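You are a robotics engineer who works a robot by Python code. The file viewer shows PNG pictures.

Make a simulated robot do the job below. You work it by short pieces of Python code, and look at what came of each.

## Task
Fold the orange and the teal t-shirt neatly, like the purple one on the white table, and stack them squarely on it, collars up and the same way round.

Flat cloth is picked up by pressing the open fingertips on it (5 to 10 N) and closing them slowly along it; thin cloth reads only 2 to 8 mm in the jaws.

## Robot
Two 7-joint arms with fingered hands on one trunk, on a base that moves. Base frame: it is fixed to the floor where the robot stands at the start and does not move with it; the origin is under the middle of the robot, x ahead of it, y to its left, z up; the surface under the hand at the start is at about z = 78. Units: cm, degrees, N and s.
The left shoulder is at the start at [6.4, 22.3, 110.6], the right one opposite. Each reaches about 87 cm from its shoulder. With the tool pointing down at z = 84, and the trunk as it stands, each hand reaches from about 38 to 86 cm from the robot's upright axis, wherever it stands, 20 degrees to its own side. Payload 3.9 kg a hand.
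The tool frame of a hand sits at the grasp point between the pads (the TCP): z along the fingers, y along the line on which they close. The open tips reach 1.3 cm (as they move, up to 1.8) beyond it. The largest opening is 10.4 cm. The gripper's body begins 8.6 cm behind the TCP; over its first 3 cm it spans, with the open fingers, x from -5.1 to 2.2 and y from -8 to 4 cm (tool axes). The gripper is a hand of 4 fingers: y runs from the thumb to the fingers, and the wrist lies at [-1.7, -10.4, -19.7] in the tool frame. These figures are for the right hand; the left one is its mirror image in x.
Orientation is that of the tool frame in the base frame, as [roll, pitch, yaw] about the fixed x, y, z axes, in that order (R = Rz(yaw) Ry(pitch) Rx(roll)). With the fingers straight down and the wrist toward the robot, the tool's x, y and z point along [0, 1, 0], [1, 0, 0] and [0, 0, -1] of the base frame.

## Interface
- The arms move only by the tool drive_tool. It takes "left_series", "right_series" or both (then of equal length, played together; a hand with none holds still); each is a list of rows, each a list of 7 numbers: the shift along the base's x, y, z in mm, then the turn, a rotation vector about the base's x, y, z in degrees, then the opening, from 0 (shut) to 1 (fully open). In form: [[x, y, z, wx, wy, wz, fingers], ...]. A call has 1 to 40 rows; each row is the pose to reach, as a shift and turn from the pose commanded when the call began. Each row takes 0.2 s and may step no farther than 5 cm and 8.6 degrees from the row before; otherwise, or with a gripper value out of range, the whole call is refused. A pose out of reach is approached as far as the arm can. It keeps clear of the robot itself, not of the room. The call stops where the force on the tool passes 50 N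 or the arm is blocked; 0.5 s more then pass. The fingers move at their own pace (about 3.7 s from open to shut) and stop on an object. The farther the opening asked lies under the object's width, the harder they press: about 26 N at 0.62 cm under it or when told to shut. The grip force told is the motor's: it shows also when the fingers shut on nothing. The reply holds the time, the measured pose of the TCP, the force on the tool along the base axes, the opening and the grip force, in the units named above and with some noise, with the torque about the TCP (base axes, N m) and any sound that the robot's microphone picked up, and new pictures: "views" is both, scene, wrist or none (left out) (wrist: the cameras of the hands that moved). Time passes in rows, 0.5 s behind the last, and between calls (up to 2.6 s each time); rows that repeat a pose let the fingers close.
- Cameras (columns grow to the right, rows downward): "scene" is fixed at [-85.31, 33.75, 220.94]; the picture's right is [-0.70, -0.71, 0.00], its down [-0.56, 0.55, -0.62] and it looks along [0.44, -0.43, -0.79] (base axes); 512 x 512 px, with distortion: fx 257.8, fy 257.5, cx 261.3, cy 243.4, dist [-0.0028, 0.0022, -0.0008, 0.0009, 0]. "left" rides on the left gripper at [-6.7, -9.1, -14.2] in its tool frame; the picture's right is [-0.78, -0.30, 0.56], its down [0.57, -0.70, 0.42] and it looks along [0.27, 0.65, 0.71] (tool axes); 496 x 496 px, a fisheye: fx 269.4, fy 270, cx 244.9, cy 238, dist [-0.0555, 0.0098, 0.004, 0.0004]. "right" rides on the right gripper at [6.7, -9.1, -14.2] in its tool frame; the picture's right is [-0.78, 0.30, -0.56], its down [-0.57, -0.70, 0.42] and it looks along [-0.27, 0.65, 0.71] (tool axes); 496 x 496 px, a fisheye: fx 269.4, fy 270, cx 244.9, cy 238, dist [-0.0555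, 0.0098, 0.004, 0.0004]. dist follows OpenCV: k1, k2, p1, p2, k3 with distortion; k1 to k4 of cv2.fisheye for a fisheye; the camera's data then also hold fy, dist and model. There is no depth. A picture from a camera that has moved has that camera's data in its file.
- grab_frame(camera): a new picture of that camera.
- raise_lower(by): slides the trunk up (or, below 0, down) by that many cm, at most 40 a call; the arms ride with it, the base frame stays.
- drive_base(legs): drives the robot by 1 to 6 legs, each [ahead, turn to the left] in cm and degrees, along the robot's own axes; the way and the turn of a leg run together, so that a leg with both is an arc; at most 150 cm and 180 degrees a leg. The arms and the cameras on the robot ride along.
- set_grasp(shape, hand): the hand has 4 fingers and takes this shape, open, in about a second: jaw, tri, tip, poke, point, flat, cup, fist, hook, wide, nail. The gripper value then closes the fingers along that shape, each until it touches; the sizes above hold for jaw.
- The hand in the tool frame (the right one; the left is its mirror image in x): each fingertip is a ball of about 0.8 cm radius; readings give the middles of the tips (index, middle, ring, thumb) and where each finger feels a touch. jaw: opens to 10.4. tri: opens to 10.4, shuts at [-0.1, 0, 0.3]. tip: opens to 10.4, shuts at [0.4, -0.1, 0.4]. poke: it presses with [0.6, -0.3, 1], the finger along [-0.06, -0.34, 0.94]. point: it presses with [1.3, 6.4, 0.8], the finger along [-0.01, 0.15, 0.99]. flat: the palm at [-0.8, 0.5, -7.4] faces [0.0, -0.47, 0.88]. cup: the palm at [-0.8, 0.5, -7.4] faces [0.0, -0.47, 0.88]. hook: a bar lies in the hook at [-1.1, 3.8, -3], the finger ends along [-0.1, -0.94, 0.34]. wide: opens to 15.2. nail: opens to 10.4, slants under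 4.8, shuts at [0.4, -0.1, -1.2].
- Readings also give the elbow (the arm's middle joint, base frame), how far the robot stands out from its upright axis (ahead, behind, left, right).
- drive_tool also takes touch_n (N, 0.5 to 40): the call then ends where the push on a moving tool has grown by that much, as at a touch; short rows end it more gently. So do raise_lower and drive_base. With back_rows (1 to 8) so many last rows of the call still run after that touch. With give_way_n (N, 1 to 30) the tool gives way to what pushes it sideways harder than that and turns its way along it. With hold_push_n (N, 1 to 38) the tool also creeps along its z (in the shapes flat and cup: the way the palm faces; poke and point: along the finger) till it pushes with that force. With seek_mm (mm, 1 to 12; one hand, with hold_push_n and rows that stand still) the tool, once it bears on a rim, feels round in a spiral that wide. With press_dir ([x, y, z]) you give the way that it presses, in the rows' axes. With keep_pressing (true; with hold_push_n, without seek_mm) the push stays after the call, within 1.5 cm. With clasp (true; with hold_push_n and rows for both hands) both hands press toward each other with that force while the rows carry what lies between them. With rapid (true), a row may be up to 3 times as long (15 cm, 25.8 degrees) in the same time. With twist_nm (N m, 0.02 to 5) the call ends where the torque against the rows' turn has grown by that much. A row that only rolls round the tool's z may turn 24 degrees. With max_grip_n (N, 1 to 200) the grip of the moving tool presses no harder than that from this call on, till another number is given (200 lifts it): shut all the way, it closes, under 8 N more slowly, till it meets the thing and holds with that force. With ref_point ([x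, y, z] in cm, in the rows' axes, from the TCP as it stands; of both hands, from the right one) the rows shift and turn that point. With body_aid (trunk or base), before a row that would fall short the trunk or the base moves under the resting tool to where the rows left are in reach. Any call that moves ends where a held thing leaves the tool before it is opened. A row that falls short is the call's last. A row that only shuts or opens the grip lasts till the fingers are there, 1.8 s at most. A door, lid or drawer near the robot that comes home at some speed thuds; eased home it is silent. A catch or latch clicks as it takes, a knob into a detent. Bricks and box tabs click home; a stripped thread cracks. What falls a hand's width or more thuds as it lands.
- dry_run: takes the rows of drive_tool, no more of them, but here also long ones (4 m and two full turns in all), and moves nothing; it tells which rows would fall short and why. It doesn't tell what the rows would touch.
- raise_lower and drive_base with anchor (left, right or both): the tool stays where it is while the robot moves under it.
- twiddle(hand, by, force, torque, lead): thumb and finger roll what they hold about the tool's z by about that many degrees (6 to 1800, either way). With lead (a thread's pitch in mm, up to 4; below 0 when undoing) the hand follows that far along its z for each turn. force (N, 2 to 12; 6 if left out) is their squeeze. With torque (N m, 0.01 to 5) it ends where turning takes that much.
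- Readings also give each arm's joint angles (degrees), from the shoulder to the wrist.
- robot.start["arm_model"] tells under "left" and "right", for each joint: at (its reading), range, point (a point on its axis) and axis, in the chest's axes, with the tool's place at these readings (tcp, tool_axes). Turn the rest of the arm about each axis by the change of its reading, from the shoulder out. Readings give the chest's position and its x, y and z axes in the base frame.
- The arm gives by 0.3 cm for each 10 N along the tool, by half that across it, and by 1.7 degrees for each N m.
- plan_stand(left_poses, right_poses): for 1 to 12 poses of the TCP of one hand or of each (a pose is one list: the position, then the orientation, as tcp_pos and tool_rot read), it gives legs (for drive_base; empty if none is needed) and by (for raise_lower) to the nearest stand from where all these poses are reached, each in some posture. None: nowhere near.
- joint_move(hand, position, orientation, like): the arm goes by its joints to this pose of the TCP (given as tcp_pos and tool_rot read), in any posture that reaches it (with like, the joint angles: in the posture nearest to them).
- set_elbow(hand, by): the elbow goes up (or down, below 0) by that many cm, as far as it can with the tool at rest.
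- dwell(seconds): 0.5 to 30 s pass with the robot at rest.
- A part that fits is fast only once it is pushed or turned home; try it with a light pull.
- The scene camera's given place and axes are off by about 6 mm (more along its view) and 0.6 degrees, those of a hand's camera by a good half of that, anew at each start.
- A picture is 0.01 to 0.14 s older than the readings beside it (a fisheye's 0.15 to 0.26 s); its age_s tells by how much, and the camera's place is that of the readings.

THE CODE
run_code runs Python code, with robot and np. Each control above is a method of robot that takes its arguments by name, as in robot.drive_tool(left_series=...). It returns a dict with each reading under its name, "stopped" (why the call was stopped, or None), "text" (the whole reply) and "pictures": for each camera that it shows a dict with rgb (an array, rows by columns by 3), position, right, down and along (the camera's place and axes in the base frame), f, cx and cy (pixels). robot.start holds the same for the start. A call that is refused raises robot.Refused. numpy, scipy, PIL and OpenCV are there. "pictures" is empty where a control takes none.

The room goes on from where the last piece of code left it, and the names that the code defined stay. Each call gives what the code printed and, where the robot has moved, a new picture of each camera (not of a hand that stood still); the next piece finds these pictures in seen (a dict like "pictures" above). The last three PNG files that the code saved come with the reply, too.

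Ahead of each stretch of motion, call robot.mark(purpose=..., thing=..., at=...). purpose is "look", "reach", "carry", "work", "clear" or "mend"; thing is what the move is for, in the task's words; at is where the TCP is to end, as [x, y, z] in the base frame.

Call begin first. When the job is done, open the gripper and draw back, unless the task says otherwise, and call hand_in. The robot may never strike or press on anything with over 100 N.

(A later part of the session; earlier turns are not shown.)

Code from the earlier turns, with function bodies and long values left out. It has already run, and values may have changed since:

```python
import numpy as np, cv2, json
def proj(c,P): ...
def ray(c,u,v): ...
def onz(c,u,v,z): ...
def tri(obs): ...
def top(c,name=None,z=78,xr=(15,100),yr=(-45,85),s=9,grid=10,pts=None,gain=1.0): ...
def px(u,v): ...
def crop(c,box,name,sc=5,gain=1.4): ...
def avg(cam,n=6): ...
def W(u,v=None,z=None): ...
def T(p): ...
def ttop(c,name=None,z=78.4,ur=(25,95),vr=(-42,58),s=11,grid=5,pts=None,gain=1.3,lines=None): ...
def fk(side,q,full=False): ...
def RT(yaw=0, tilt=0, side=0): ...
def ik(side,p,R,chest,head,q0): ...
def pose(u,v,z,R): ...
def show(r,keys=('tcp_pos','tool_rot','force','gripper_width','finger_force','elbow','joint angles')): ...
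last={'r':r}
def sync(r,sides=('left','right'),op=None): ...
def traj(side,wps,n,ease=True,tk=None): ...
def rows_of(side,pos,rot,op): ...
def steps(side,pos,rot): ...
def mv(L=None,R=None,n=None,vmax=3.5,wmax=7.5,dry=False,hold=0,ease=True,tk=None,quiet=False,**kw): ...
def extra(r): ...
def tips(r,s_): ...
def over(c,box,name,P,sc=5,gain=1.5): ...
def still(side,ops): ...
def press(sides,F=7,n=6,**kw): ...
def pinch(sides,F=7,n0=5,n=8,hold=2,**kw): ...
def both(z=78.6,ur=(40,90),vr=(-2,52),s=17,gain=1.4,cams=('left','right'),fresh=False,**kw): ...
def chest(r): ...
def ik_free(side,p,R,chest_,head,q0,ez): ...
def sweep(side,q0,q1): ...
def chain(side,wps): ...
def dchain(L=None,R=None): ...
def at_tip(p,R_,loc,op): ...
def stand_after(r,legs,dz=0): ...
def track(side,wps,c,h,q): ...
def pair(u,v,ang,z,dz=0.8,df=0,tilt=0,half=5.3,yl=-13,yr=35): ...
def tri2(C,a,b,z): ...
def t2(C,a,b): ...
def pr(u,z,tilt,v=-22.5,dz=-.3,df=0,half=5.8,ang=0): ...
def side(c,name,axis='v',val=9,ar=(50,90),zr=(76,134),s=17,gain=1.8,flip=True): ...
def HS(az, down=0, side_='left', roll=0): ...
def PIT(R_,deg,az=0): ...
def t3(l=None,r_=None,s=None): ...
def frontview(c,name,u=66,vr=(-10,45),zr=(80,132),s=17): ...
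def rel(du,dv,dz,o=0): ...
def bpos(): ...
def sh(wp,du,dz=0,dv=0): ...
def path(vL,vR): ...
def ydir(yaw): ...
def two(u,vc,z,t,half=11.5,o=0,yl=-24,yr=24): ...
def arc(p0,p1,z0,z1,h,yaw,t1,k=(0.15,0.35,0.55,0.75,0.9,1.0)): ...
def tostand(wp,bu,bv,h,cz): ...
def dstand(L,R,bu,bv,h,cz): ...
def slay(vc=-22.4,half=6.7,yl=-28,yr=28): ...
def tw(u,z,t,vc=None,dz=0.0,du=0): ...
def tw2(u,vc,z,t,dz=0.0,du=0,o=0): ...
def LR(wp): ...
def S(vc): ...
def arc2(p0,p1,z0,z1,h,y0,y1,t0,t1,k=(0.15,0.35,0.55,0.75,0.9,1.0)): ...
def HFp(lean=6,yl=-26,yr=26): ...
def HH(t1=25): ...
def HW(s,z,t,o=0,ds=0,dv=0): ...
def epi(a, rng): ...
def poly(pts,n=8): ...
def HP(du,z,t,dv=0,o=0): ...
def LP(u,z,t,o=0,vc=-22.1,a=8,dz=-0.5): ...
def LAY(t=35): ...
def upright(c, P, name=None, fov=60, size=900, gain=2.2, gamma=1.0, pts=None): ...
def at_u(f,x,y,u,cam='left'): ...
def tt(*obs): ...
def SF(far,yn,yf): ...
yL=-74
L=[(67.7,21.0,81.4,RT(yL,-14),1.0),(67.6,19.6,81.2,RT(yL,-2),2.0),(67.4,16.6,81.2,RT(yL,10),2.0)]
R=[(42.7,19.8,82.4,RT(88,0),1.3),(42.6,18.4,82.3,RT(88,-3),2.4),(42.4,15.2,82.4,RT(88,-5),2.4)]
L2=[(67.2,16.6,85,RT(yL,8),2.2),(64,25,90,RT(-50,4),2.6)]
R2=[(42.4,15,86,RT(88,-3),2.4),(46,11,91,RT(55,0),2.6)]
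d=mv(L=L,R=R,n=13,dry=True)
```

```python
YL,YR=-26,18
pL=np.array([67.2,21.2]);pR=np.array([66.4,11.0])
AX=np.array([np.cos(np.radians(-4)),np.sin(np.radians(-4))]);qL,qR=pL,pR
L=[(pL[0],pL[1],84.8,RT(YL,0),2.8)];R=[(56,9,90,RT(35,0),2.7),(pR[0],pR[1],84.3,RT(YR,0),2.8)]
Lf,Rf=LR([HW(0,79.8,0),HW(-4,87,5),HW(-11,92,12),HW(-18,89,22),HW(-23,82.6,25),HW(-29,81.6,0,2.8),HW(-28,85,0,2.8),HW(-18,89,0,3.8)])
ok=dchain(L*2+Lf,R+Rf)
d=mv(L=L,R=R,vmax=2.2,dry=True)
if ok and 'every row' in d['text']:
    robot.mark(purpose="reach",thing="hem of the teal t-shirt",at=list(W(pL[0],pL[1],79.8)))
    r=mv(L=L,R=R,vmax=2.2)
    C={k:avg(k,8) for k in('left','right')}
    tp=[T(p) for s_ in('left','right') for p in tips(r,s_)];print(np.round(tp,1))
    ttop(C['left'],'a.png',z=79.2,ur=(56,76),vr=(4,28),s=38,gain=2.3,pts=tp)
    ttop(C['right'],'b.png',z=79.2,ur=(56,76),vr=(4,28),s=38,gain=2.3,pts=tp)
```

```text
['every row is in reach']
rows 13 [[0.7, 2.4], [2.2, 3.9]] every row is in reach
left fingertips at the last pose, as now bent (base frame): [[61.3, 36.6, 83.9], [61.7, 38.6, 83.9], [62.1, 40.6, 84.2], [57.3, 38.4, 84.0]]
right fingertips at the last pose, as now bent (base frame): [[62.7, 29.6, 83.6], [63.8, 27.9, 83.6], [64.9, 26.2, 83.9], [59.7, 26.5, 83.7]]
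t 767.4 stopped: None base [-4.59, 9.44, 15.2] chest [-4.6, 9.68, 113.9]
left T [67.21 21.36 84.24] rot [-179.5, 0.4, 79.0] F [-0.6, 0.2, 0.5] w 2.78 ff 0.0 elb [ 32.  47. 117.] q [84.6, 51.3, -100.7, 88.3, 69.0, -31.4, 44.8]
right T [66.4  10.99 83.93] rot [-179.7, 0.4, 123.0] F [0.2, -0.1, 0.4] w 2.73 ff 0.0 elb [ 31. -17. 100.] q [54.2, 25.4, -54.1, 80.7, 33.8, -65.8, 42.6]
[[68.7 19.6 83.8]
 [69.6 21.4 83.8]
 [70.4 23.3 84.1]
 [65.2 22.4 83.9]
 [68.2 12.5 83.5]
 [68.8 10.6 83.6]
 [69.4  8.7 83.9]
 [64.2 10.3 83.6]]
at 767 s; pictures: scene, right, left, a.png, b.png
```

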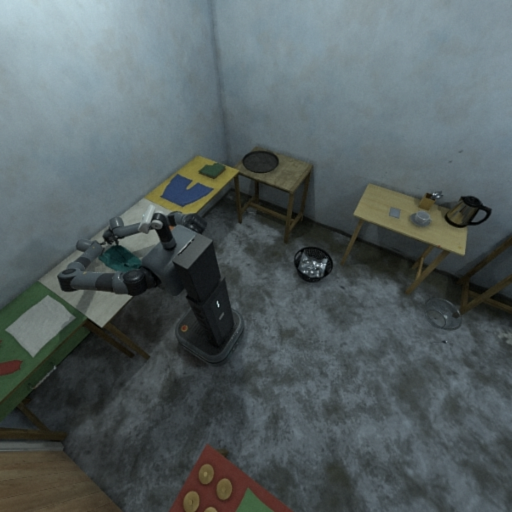

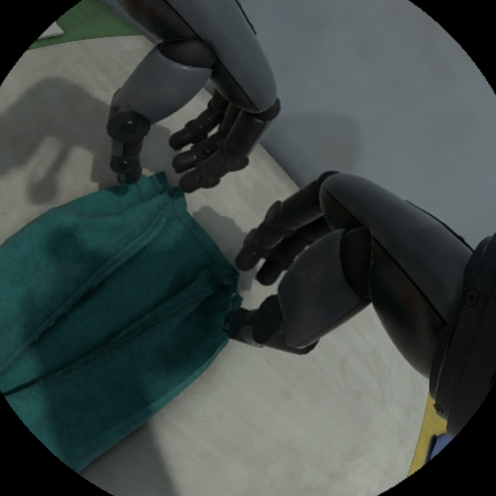

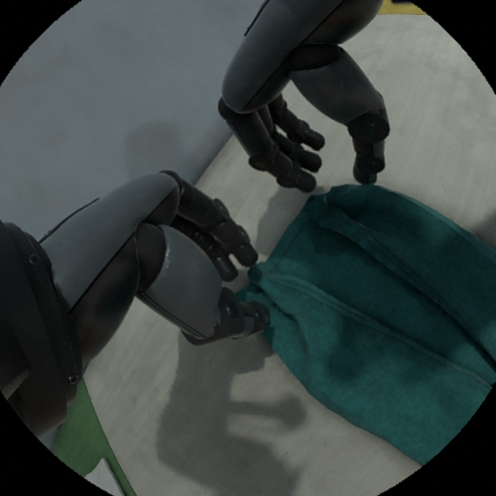

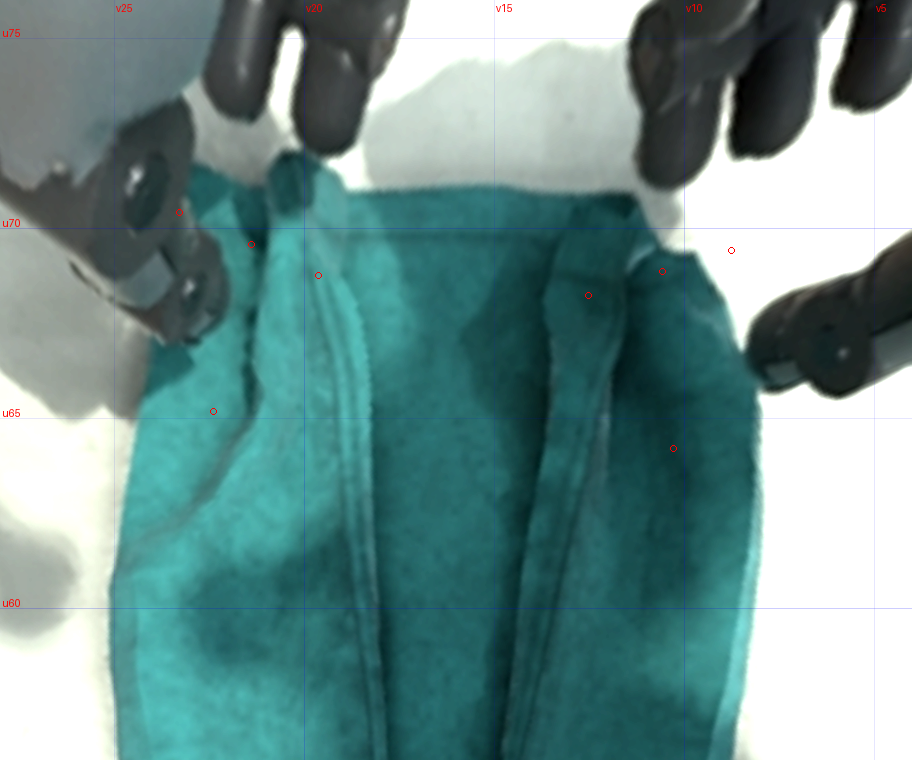

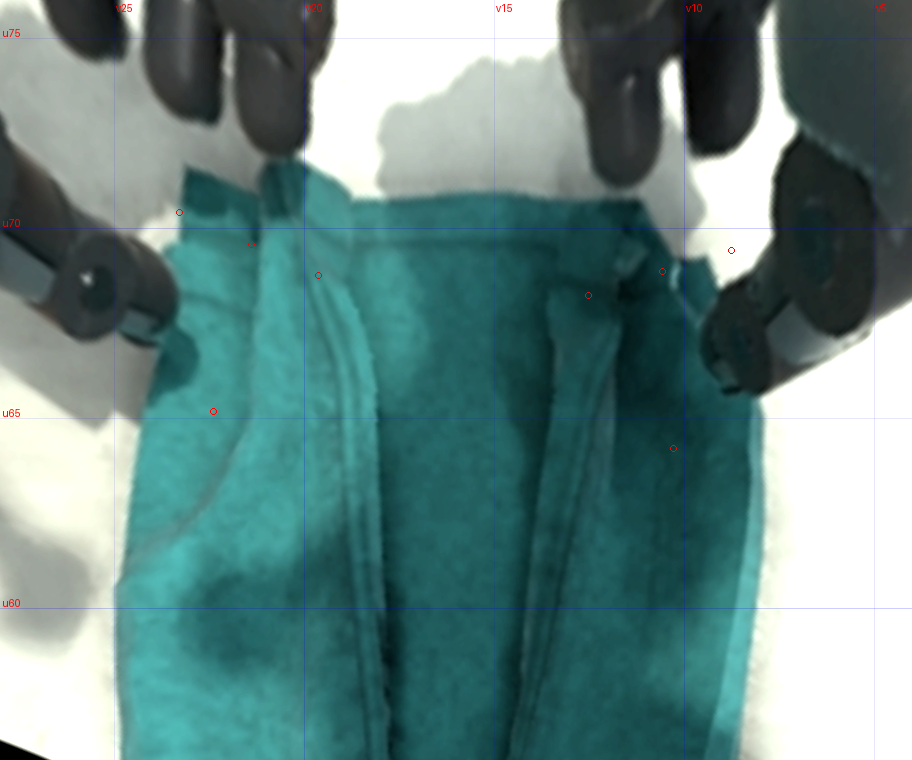

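```python
pL=np.array([65.9,21.3]);pR=np.array([65.2,11.2]);qL,qR=pL,pR
r=mv(L=[(pL[0],pL[1],80.4,RT(YL,0),2.8)],R=[(pR[0],pR[1],80.0,RT(YR,0),2.8)],vmax=1.2,quiet=True)
r=pinch(['left','right'],F=8,n0=4,n=8);show(r)
L,R=LR([HW(-0.3,82.5,0),HW(-4,87.5,6),HW(-10,91.3,14)])
d=mv(L=L,R=R,vmax=1.5,dry=True)
if min(r['left_gripper_width'],r['right_gripper_width'])>0.2 and 'every row' in d['text']:
    robot.mark(purpose="work",thing="fold the teal t-shirt in half",at=list(W(44.5,22.8,82.8)))
    r=mv(L=L,R=R,vmax=1.5)
    C={k:avg(k,6) for k in('left','right')}
    f2=upright(C['left'],(53,17,84),'a.png',fov=75,gain=2.4)
    f3=upright(C['right'],(53,17,84),'b.png',fov=75,gain=2.4)
```

```text
t 772.8 stopped: None base [-4.59, 9.44, 15.2] chest [-4.8, 9.57, 113.91]
left T [65.9  21.28 79.61] rot [179.9, 0.5, 78.8] F [-1.1, -0.8, 9.4] w 0.58 ff 26.2 elb [ 32.  47. 114.] q [78.4, 49.7, -100.5, 87.2, 59.1, -28.5, 50.6]
right T [65.24 11.29 79.34] rot [179.8, 0.3, 123.1] F [0.9, 1.2, 7.0] w 0.75 ff 25.9 elb [ 30. -17.  98.] q [50.1, 23.8, -56.3, 78.9, 29.2, -61.2, 44.2]
rows 19 [[1.4, 1.5], [1.4, 1.5]] every row is in reach
left fingertips at the last pose, as now bent (base frame): [[49.2, 34.8, 90.7], [49.5, 36.7, 90.6], [49.5, 38.6, 90.8], [48.1, 36.0, 90.6]]
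right fingertips at the last pose, as now bent (base frame): [[50.9, 26.9, 90.2], [51.9, 25.2, 90.2], [52.6, 23.4, 90.4], [50.1, 25.4, 90.2]]
left resync, off by 0.64
right resync, off by 0.61
t 777.7 stopped: None base [-4.59, 9.44, 15.2] chest [-4.57, 9.67, 114.03]
left T [55.86 22.19 90.69] rot [166.8, 0.0, 79.1] F [-0.1, -0.3, 0.1] w 0.38 ff 26.2 elb [ 23.  57. 117.] q [71.0, 76.8, -89.9, 124.6, 26.5, -35.7, 74.3]
right T [55.27 11.78 90.15] rot [166.7, -0.1, 122.7] F [-0.1, 0.1, 0.3] w 0.72 ff 25.4 elb [ 26. -24.  96.] q [39.3, 34.8, -53.3, 116.6, 12.7, -74.5, 56.8]
at 779 s; pictures: scene, right, left, a.png, b.png
```

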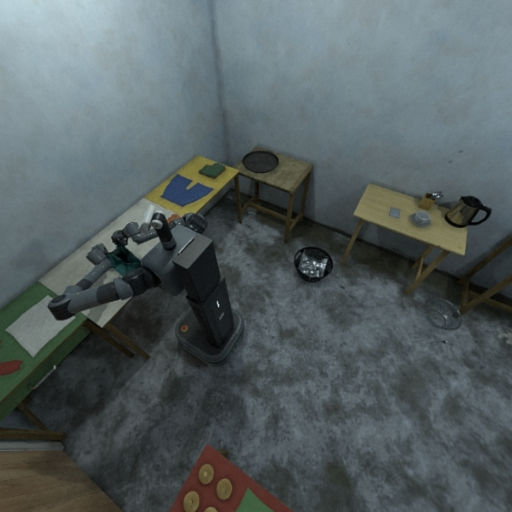

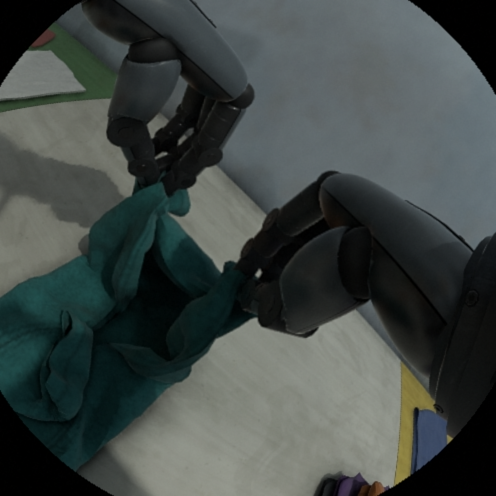

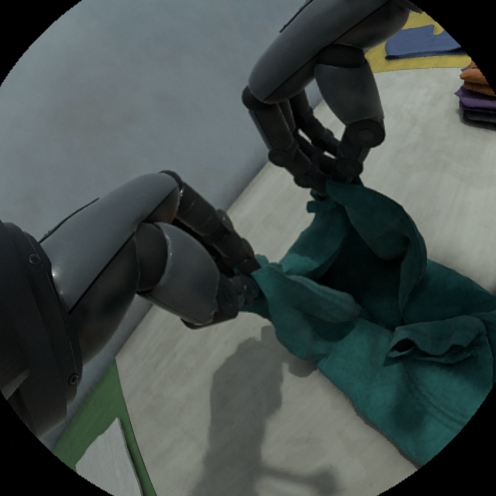

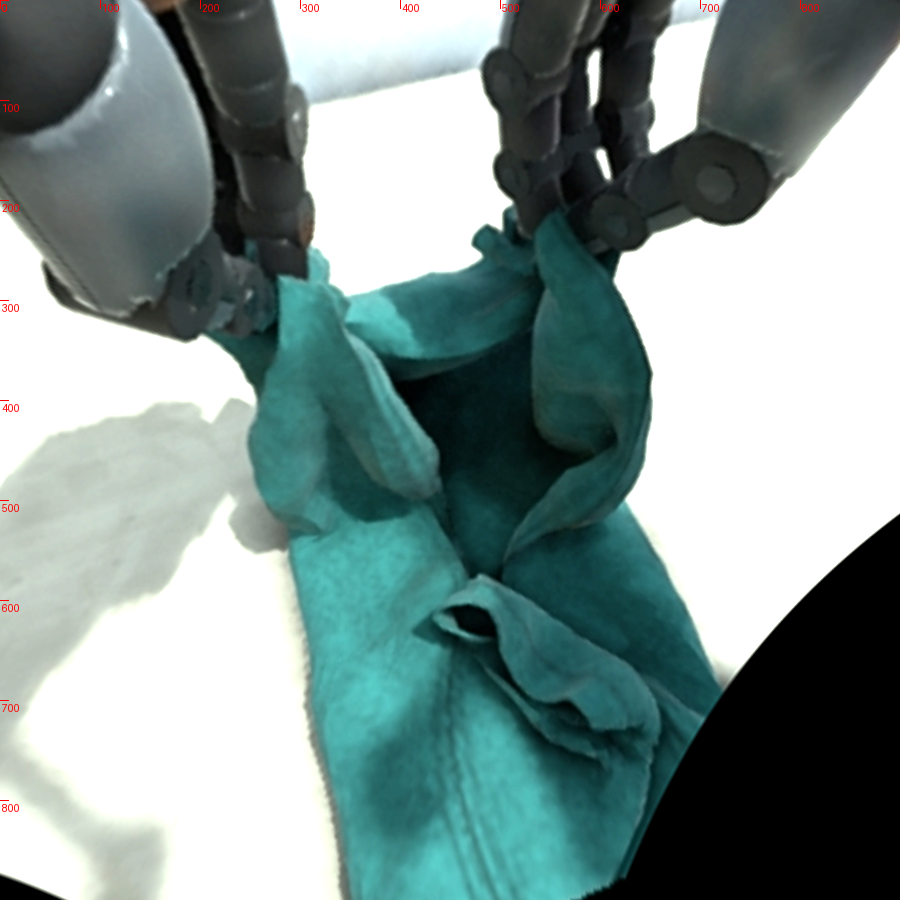

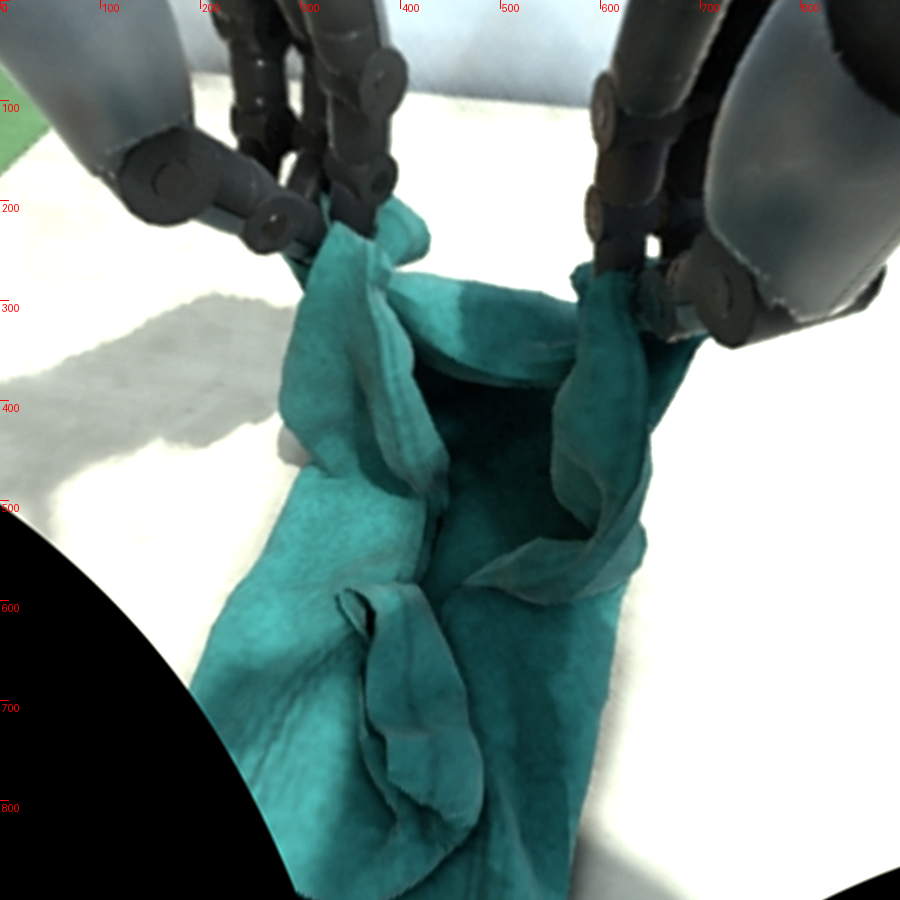

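```python
L,R=LR([HW(-14.5,90.6,20),HW(-18.3,88,24),HW(-20.3,85,25)])
d=mv(L=L,R=R,vmax=1.3,dry=True)
if 'every row' in d['text']:
    r=mv(L=L,R=R,vmax=1.3)
    C={k:avg(k,6) for k in('left','right','scene')}
    ttop(C['left'],'a.png',z=79.5,ur=(28,65),vr=(2,36),s=24,gain=2.2)
    ttop(C['right'],'b.png',z=79.5,ur=(28,65),vr=(2,36),s=24,gain=2.2)
    ttop(C['scene'],'c.png',z=80,ur=(28,75),vr=(-5,40),s=18,gain=1.6)
```

```text
rows 15 [[1.3, 1.6], [1.3, 1.5]] every row is in reach
left fingertips at the last pose, as now bent (base frame): [[39.2, 32.7, 85.1], [39.5, 34.6, 85.1], [39.4, 36.5, 85.2], [38.1, 33.8, 84.9]]
right fingertips at the last pose, as now bent (base frame): [[40.8, 25.1, 84.8], [41.6, 23.3, 84.7], [42.4, 21.6, 84.8], [40.0, 23.6, 84.4]]
t 782.1 stopped: None base [-4.59, 9.44, 15.2] chest [-4.58, 9.66, 114.01]
left T [45.66 22.71 85.04] rot [154.9, -0.2, 79.2] F [-0.1, 0.1, 0.3] w 0.38 ff 25.6 elb [ 15.  60. 111.] q [39.4, 83.0, -82.3, 133.2, -27.2, -37.1, 102.6]
right T [44.87 12.62 84.48] rot [155.1, -0.4, 123.0] F [0.1, -0.1, 0.6] w 0.72 ff 26.3 elb [ 17. -27.  92.] q [21.3, 38.5, -66.8, 126.4, -22.7, -67.7, 70.8]
at 782 s; pictures: scene, right, left, a.png, b.png, c.png
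```

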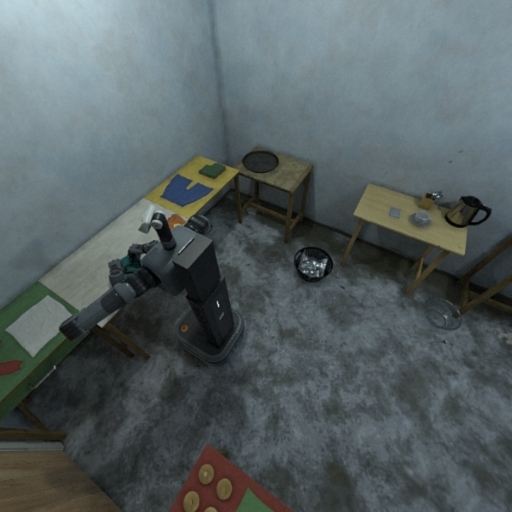

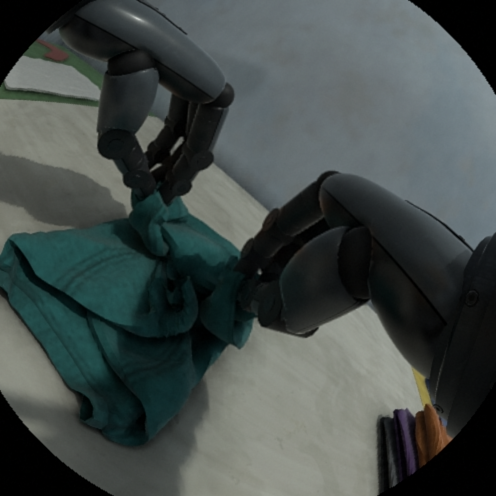

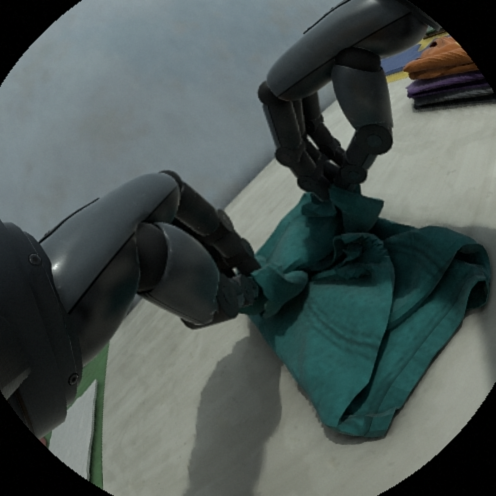

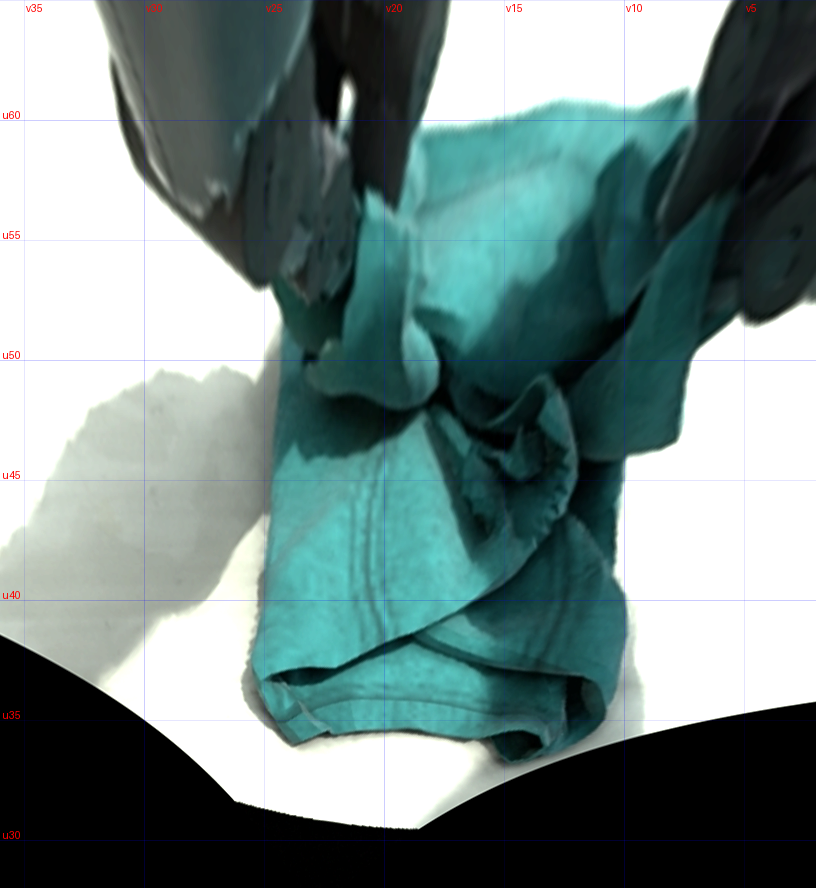

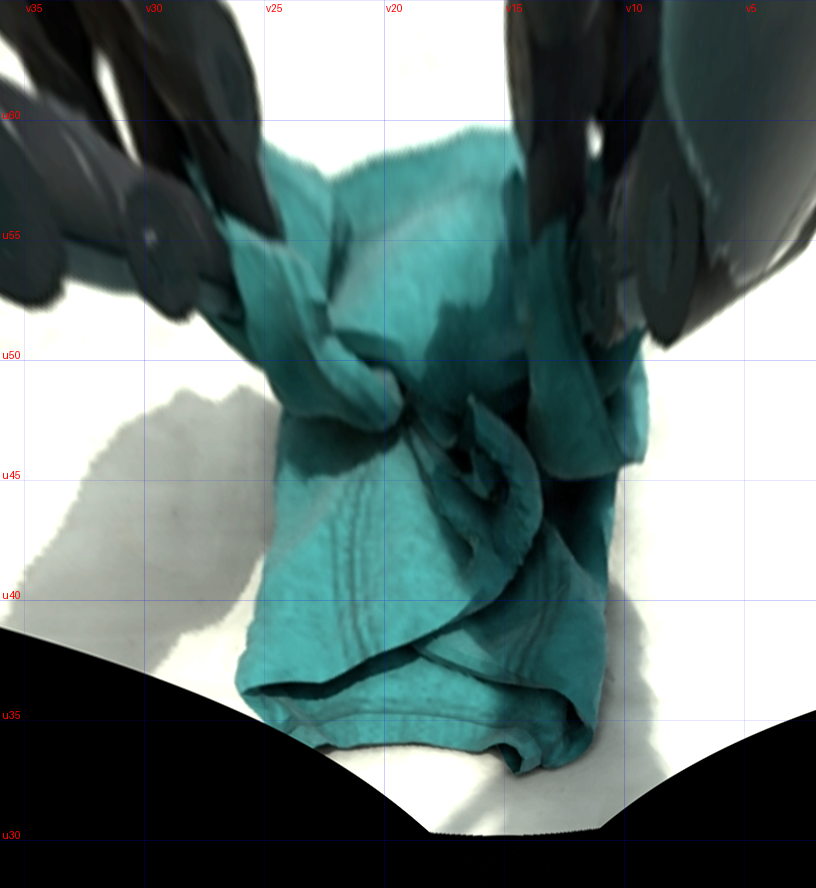

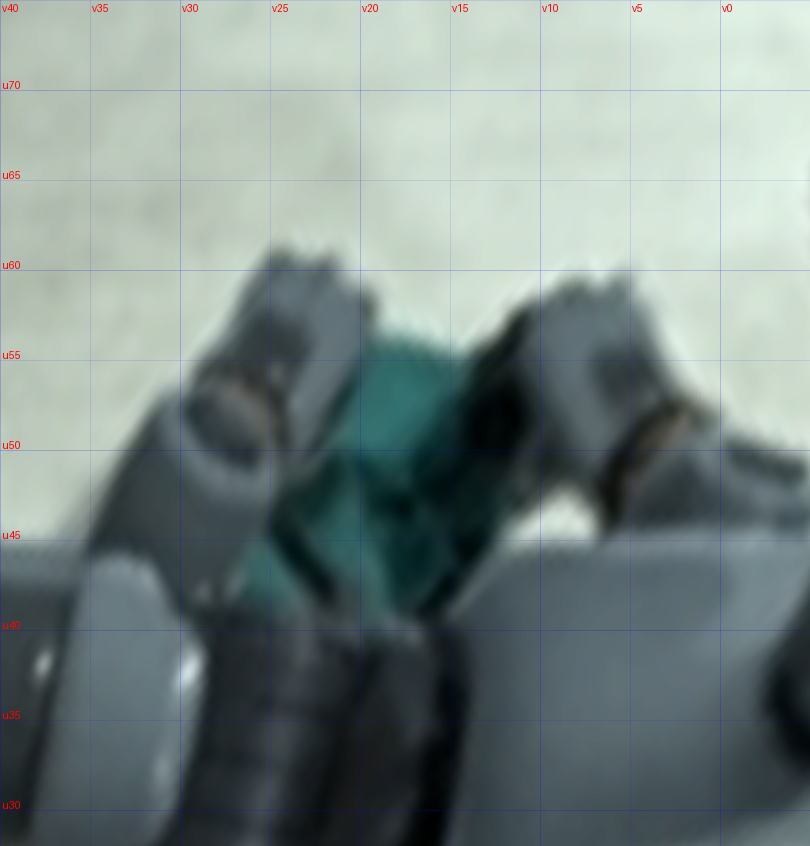

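```python
C=both(z=80,ur=(28,72),vr=(0,42),s=18)
c=avg('scene',3);ttop(c,'c.png',z=80,ur=(25,80),vr=(-42,45),s=10)
show(last['r'])
```

```text
t 782.1 stopped: None base [-4.59, 9.44, 15.2] chest [-4.58, 9.66, 114.01]
left T [45.66 22.71 85.04] rot [154.9, -0.2, 79.2] F [-0.1, 0.1, 0.3] w 0.38 ff 25.6 elb [ 15.  60. 111.] q [39.4, 83.0, -82.3, 133.2, -27.2, -37.1, 102.6]
right T [44.87 12.62 84.48] rot [155.1, -0.4, 123.0] F [0.1, -0.1, 0.6] w 0.72 ff 26.3 elb [ 17. -27.  92.] q [21.3, 38.5, -66.8, 126.4, -22.7, -67.7, 70.8]
at 782 s; pictures: a.png, b.png, c.png
```

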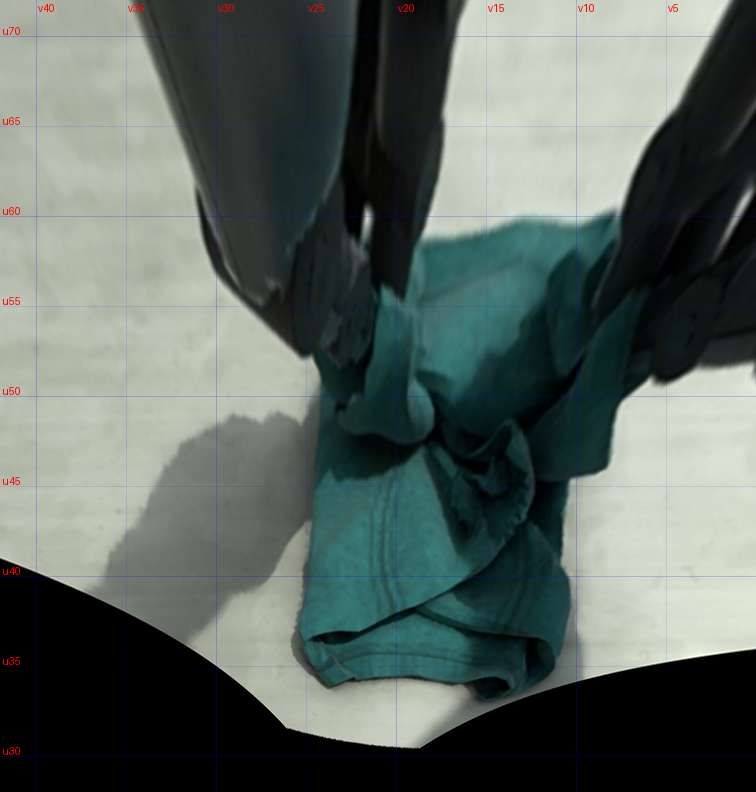

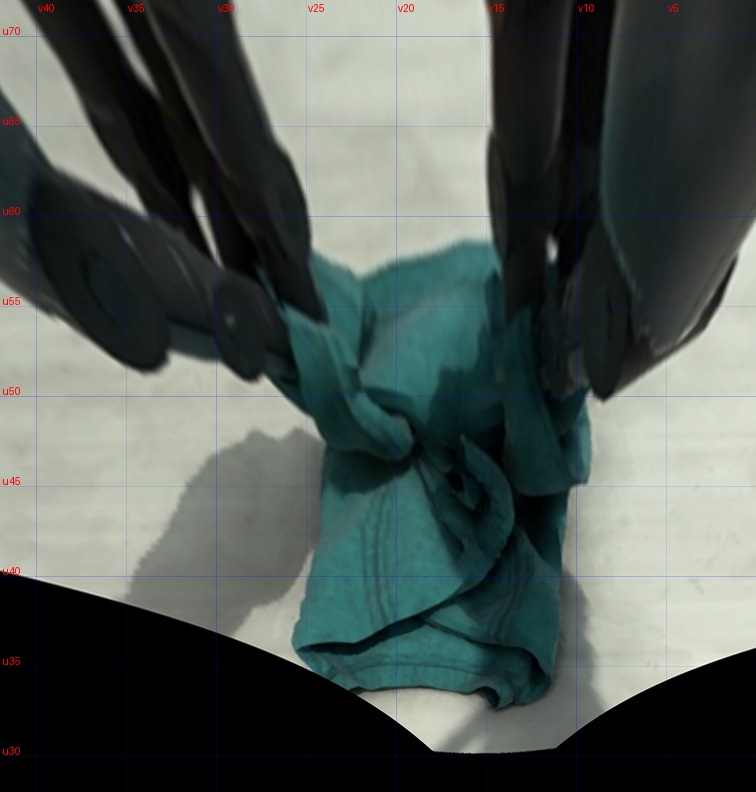

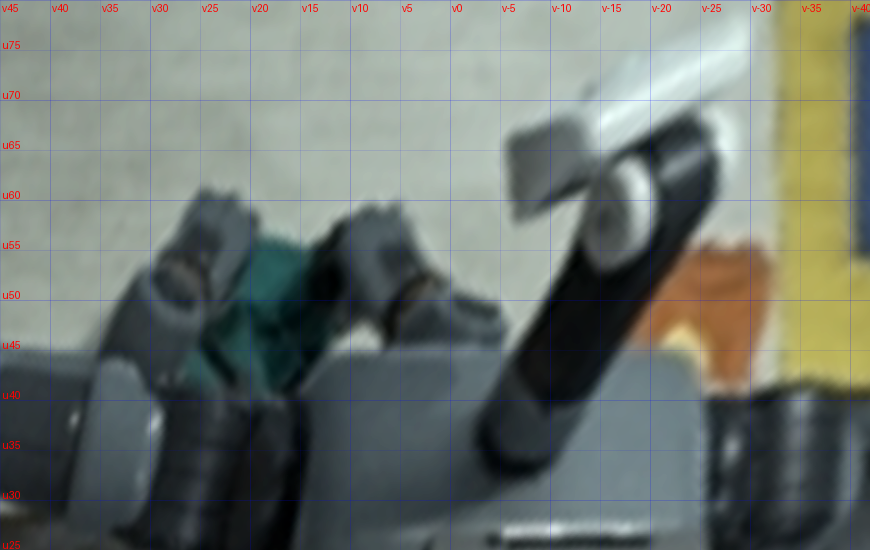

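```python
upright(C['left'],W(48,18,81),'a.png',fov=70,gain=1.5)
upright(C['right'],W(48,18,81),'b.png',fov=70,gain=1.5)
```

```text
at 782 s; pictures: a.png, b.png
```

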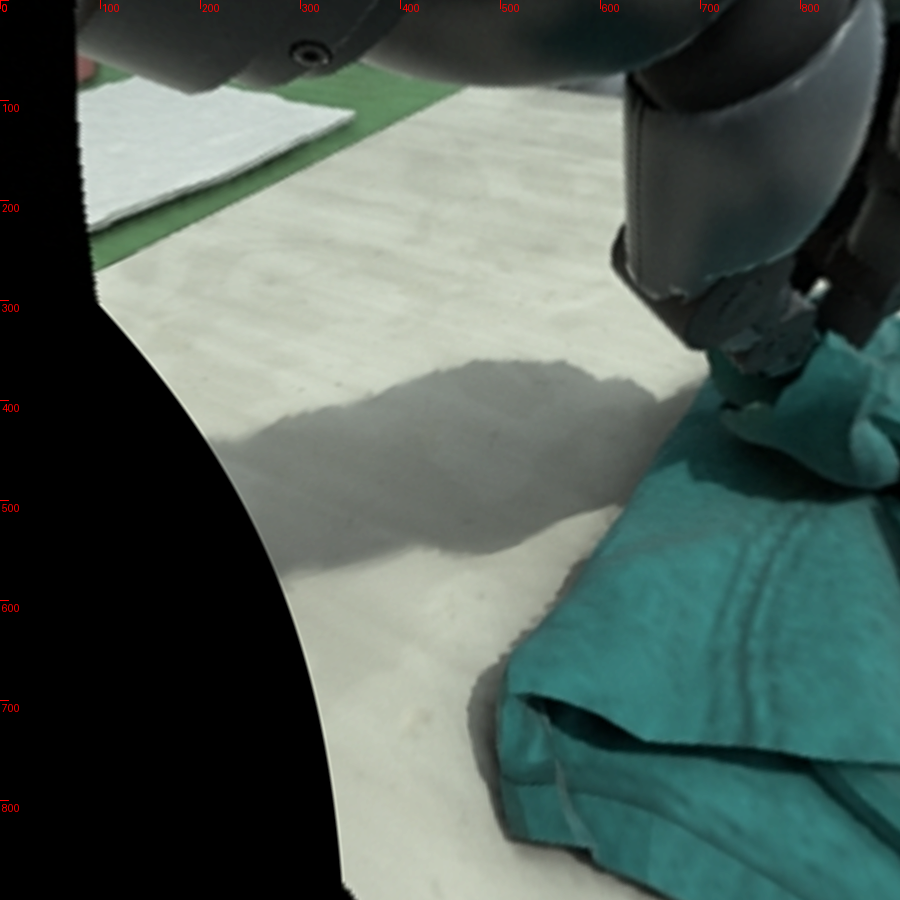

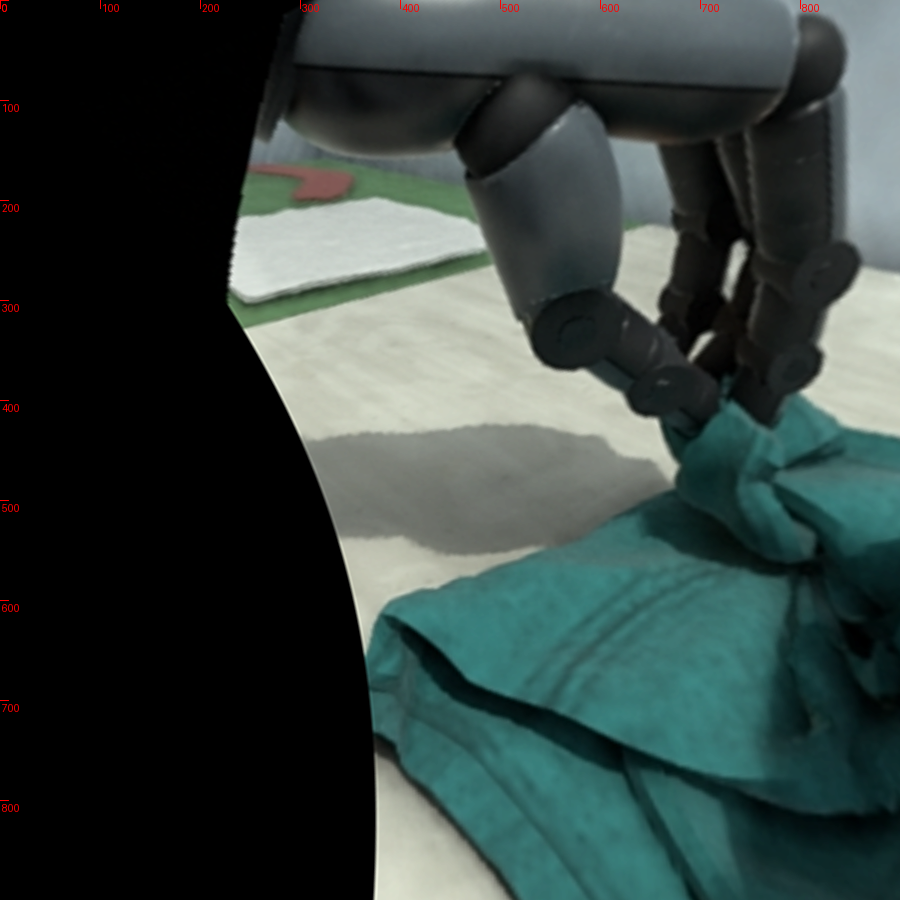

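```python
mL=upright(C['left'],(48,18,81),'a.png',fov=70,gain=1.5)
mR=upright(C['right'],(48,18,81),'b.png',fov=70,gain=1.5)
print(T(C['left']['position']),T(C['right']['position']))
```

```text
[29.86349378 22.78731531 94.        ] [29.33339077 14.49479514 93.62      ]
at 782 s; pictures: a.png, b.png
```

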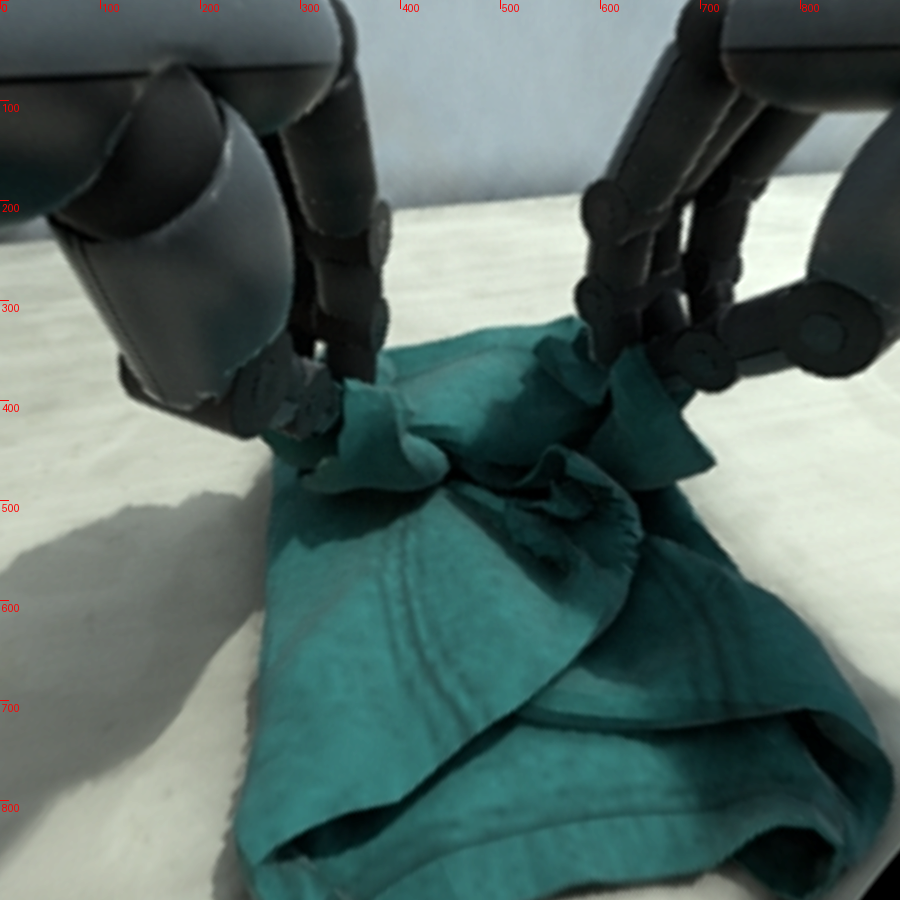

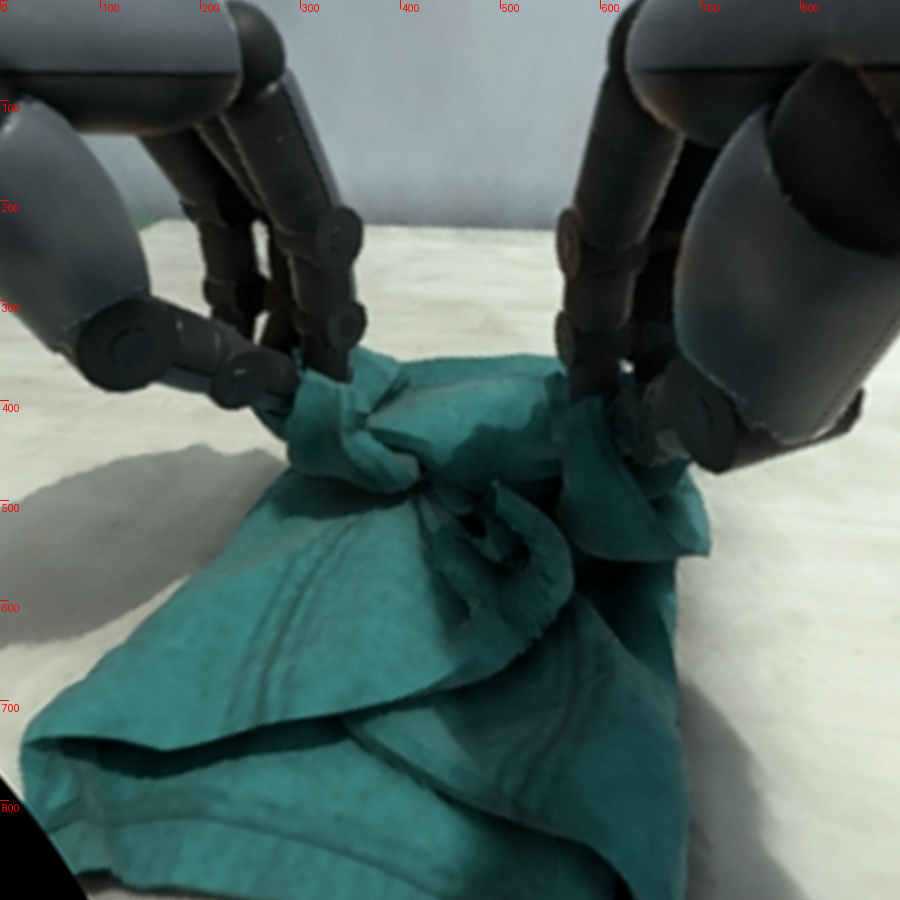

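```python
L,R_=LR([HW(-21.8,86.2,26),HW(-23.6,85.2,24),HW(-23.8,83.8,20)])
L2,R2=LR([HW(-24,83.2,14,1.5),HW(-26,82.8,6,2.8),HW(-30,82.5,0,2.8)])
print(dchain(L+L2,R_+R2))
robot.mark(purpose='work',thing='teal t-shirt',at=list(W(*L[-1][:3])))
r=mv(L,R_,vmax=1.2)
C=both(z=81,ur=(28,66),vr=(0,40),s=19)
mL=upright(C['left'],(46,18,81),'c.png',fov=70,gain=1.5)
```

```text
['every row is in reach']
True
t 784.0 stopped: None base [-4.59, 9.44, 15.2] chest [-4.57, 9.66, 113.96]
left T [42.19 22.98 83.8 ] rot [159.7, -0.1, 79.0] F [-0.1, 0.4, 0.6] w 0.35 ff 26.2 elb [ 15.  61. 112.] q [39.7, 85.5, -86.1, 138.1, -24.0, -39.5, 99.2]
right T [41.43 12.89 83.33] rot [159.7, -0.1, 122.9] F [0.2, -0.2, 0.5] w 0.72 ff 25.7 elb [ 16. -26.  91.] q [19.2, 37.1, -69.1, 129.4, -21.8, -73.1, 68.6]
at 786 s; pictures: scene, right, left, a.png, b.png, c.png
```

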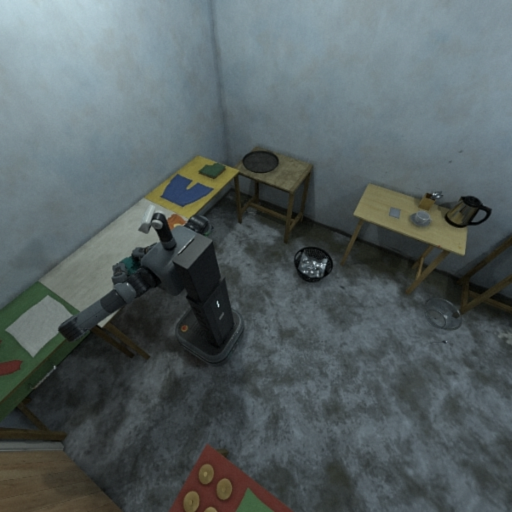

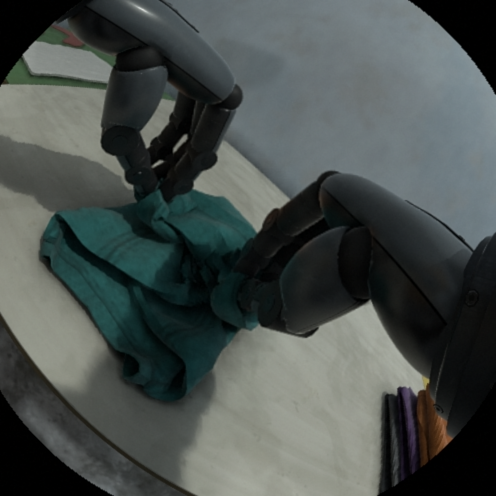

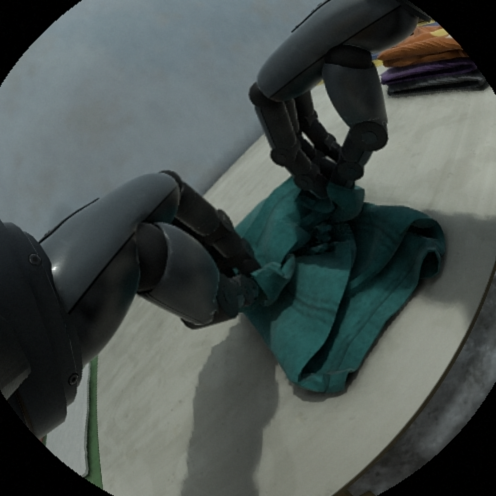

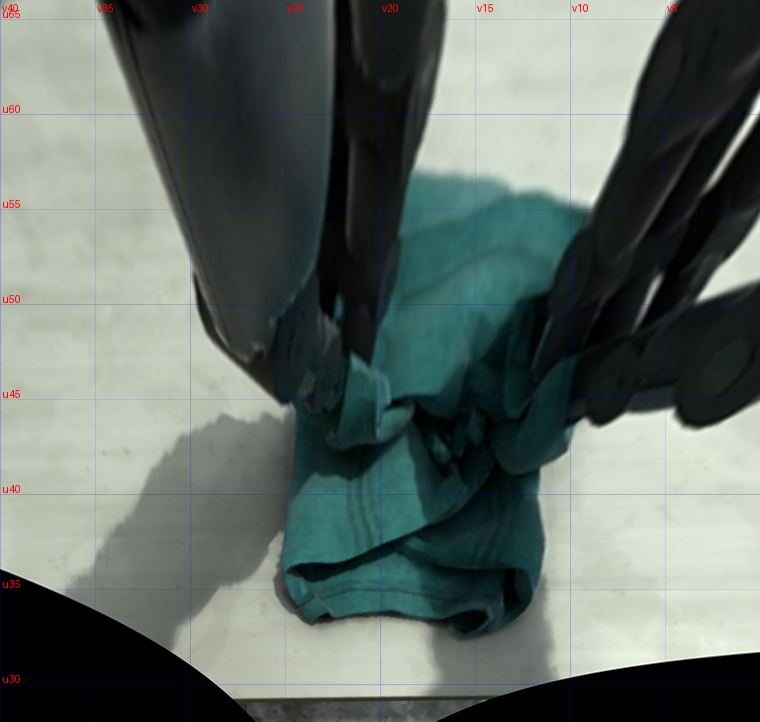

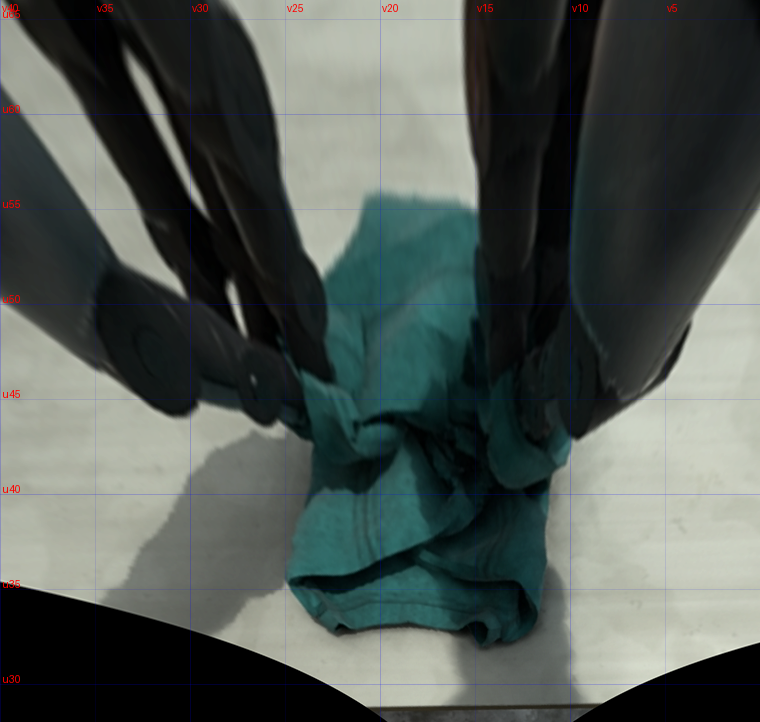

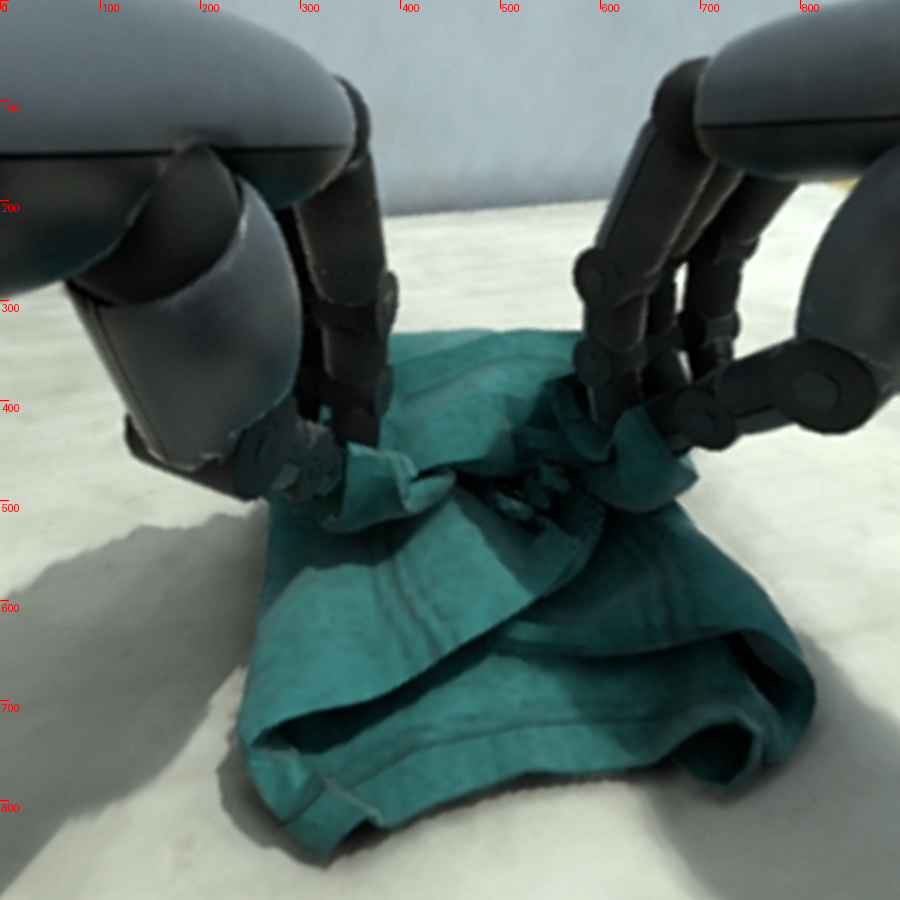

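```python
C={k:avg(k,6) for k in ('left','right')}
mL=upright(C['left'],(43,17.5,82),'a.png',fov=36,gain=2.6,gamma=0.8)
mR=upright(C['right'],(43,17.5,82),'b.png',fov=36,gain=2.6,gamma=0.8)
print(T(C['left']['position']),T(C['right']['position']))
show(last['r'])
```

```text
[27.09813404 22.77806909 93.92      ] [26.59863159 15.06723922 93.53      ]
t 784.0 stopped: None base [-4.59, 9.44, 15.2] chest [-4.57, 9.66, 113.96]
left T [42.19 22.98 83.8 ] rot [159.7, -0.1, 79.0] F [-0.1, 0.4, 0.6] w 0.35 ff 26.2 elb [ 15.  61. 112.] q [39.7, 85.5, -86.1, 138.1, -24.0, -39.5, 99.2]
right T [41.43 12.89 83.33] rot [159.7, -0.1, 122.9] F [0.2, -0.2, 0.5] w 0.72 ff 25.7 elb [ 16. -26.  91.] q [19.2, 37.1, -69.1, 129.4, -21.8, -73.1, 68.6]
at 786 s; pictures: a.png, b.png
```

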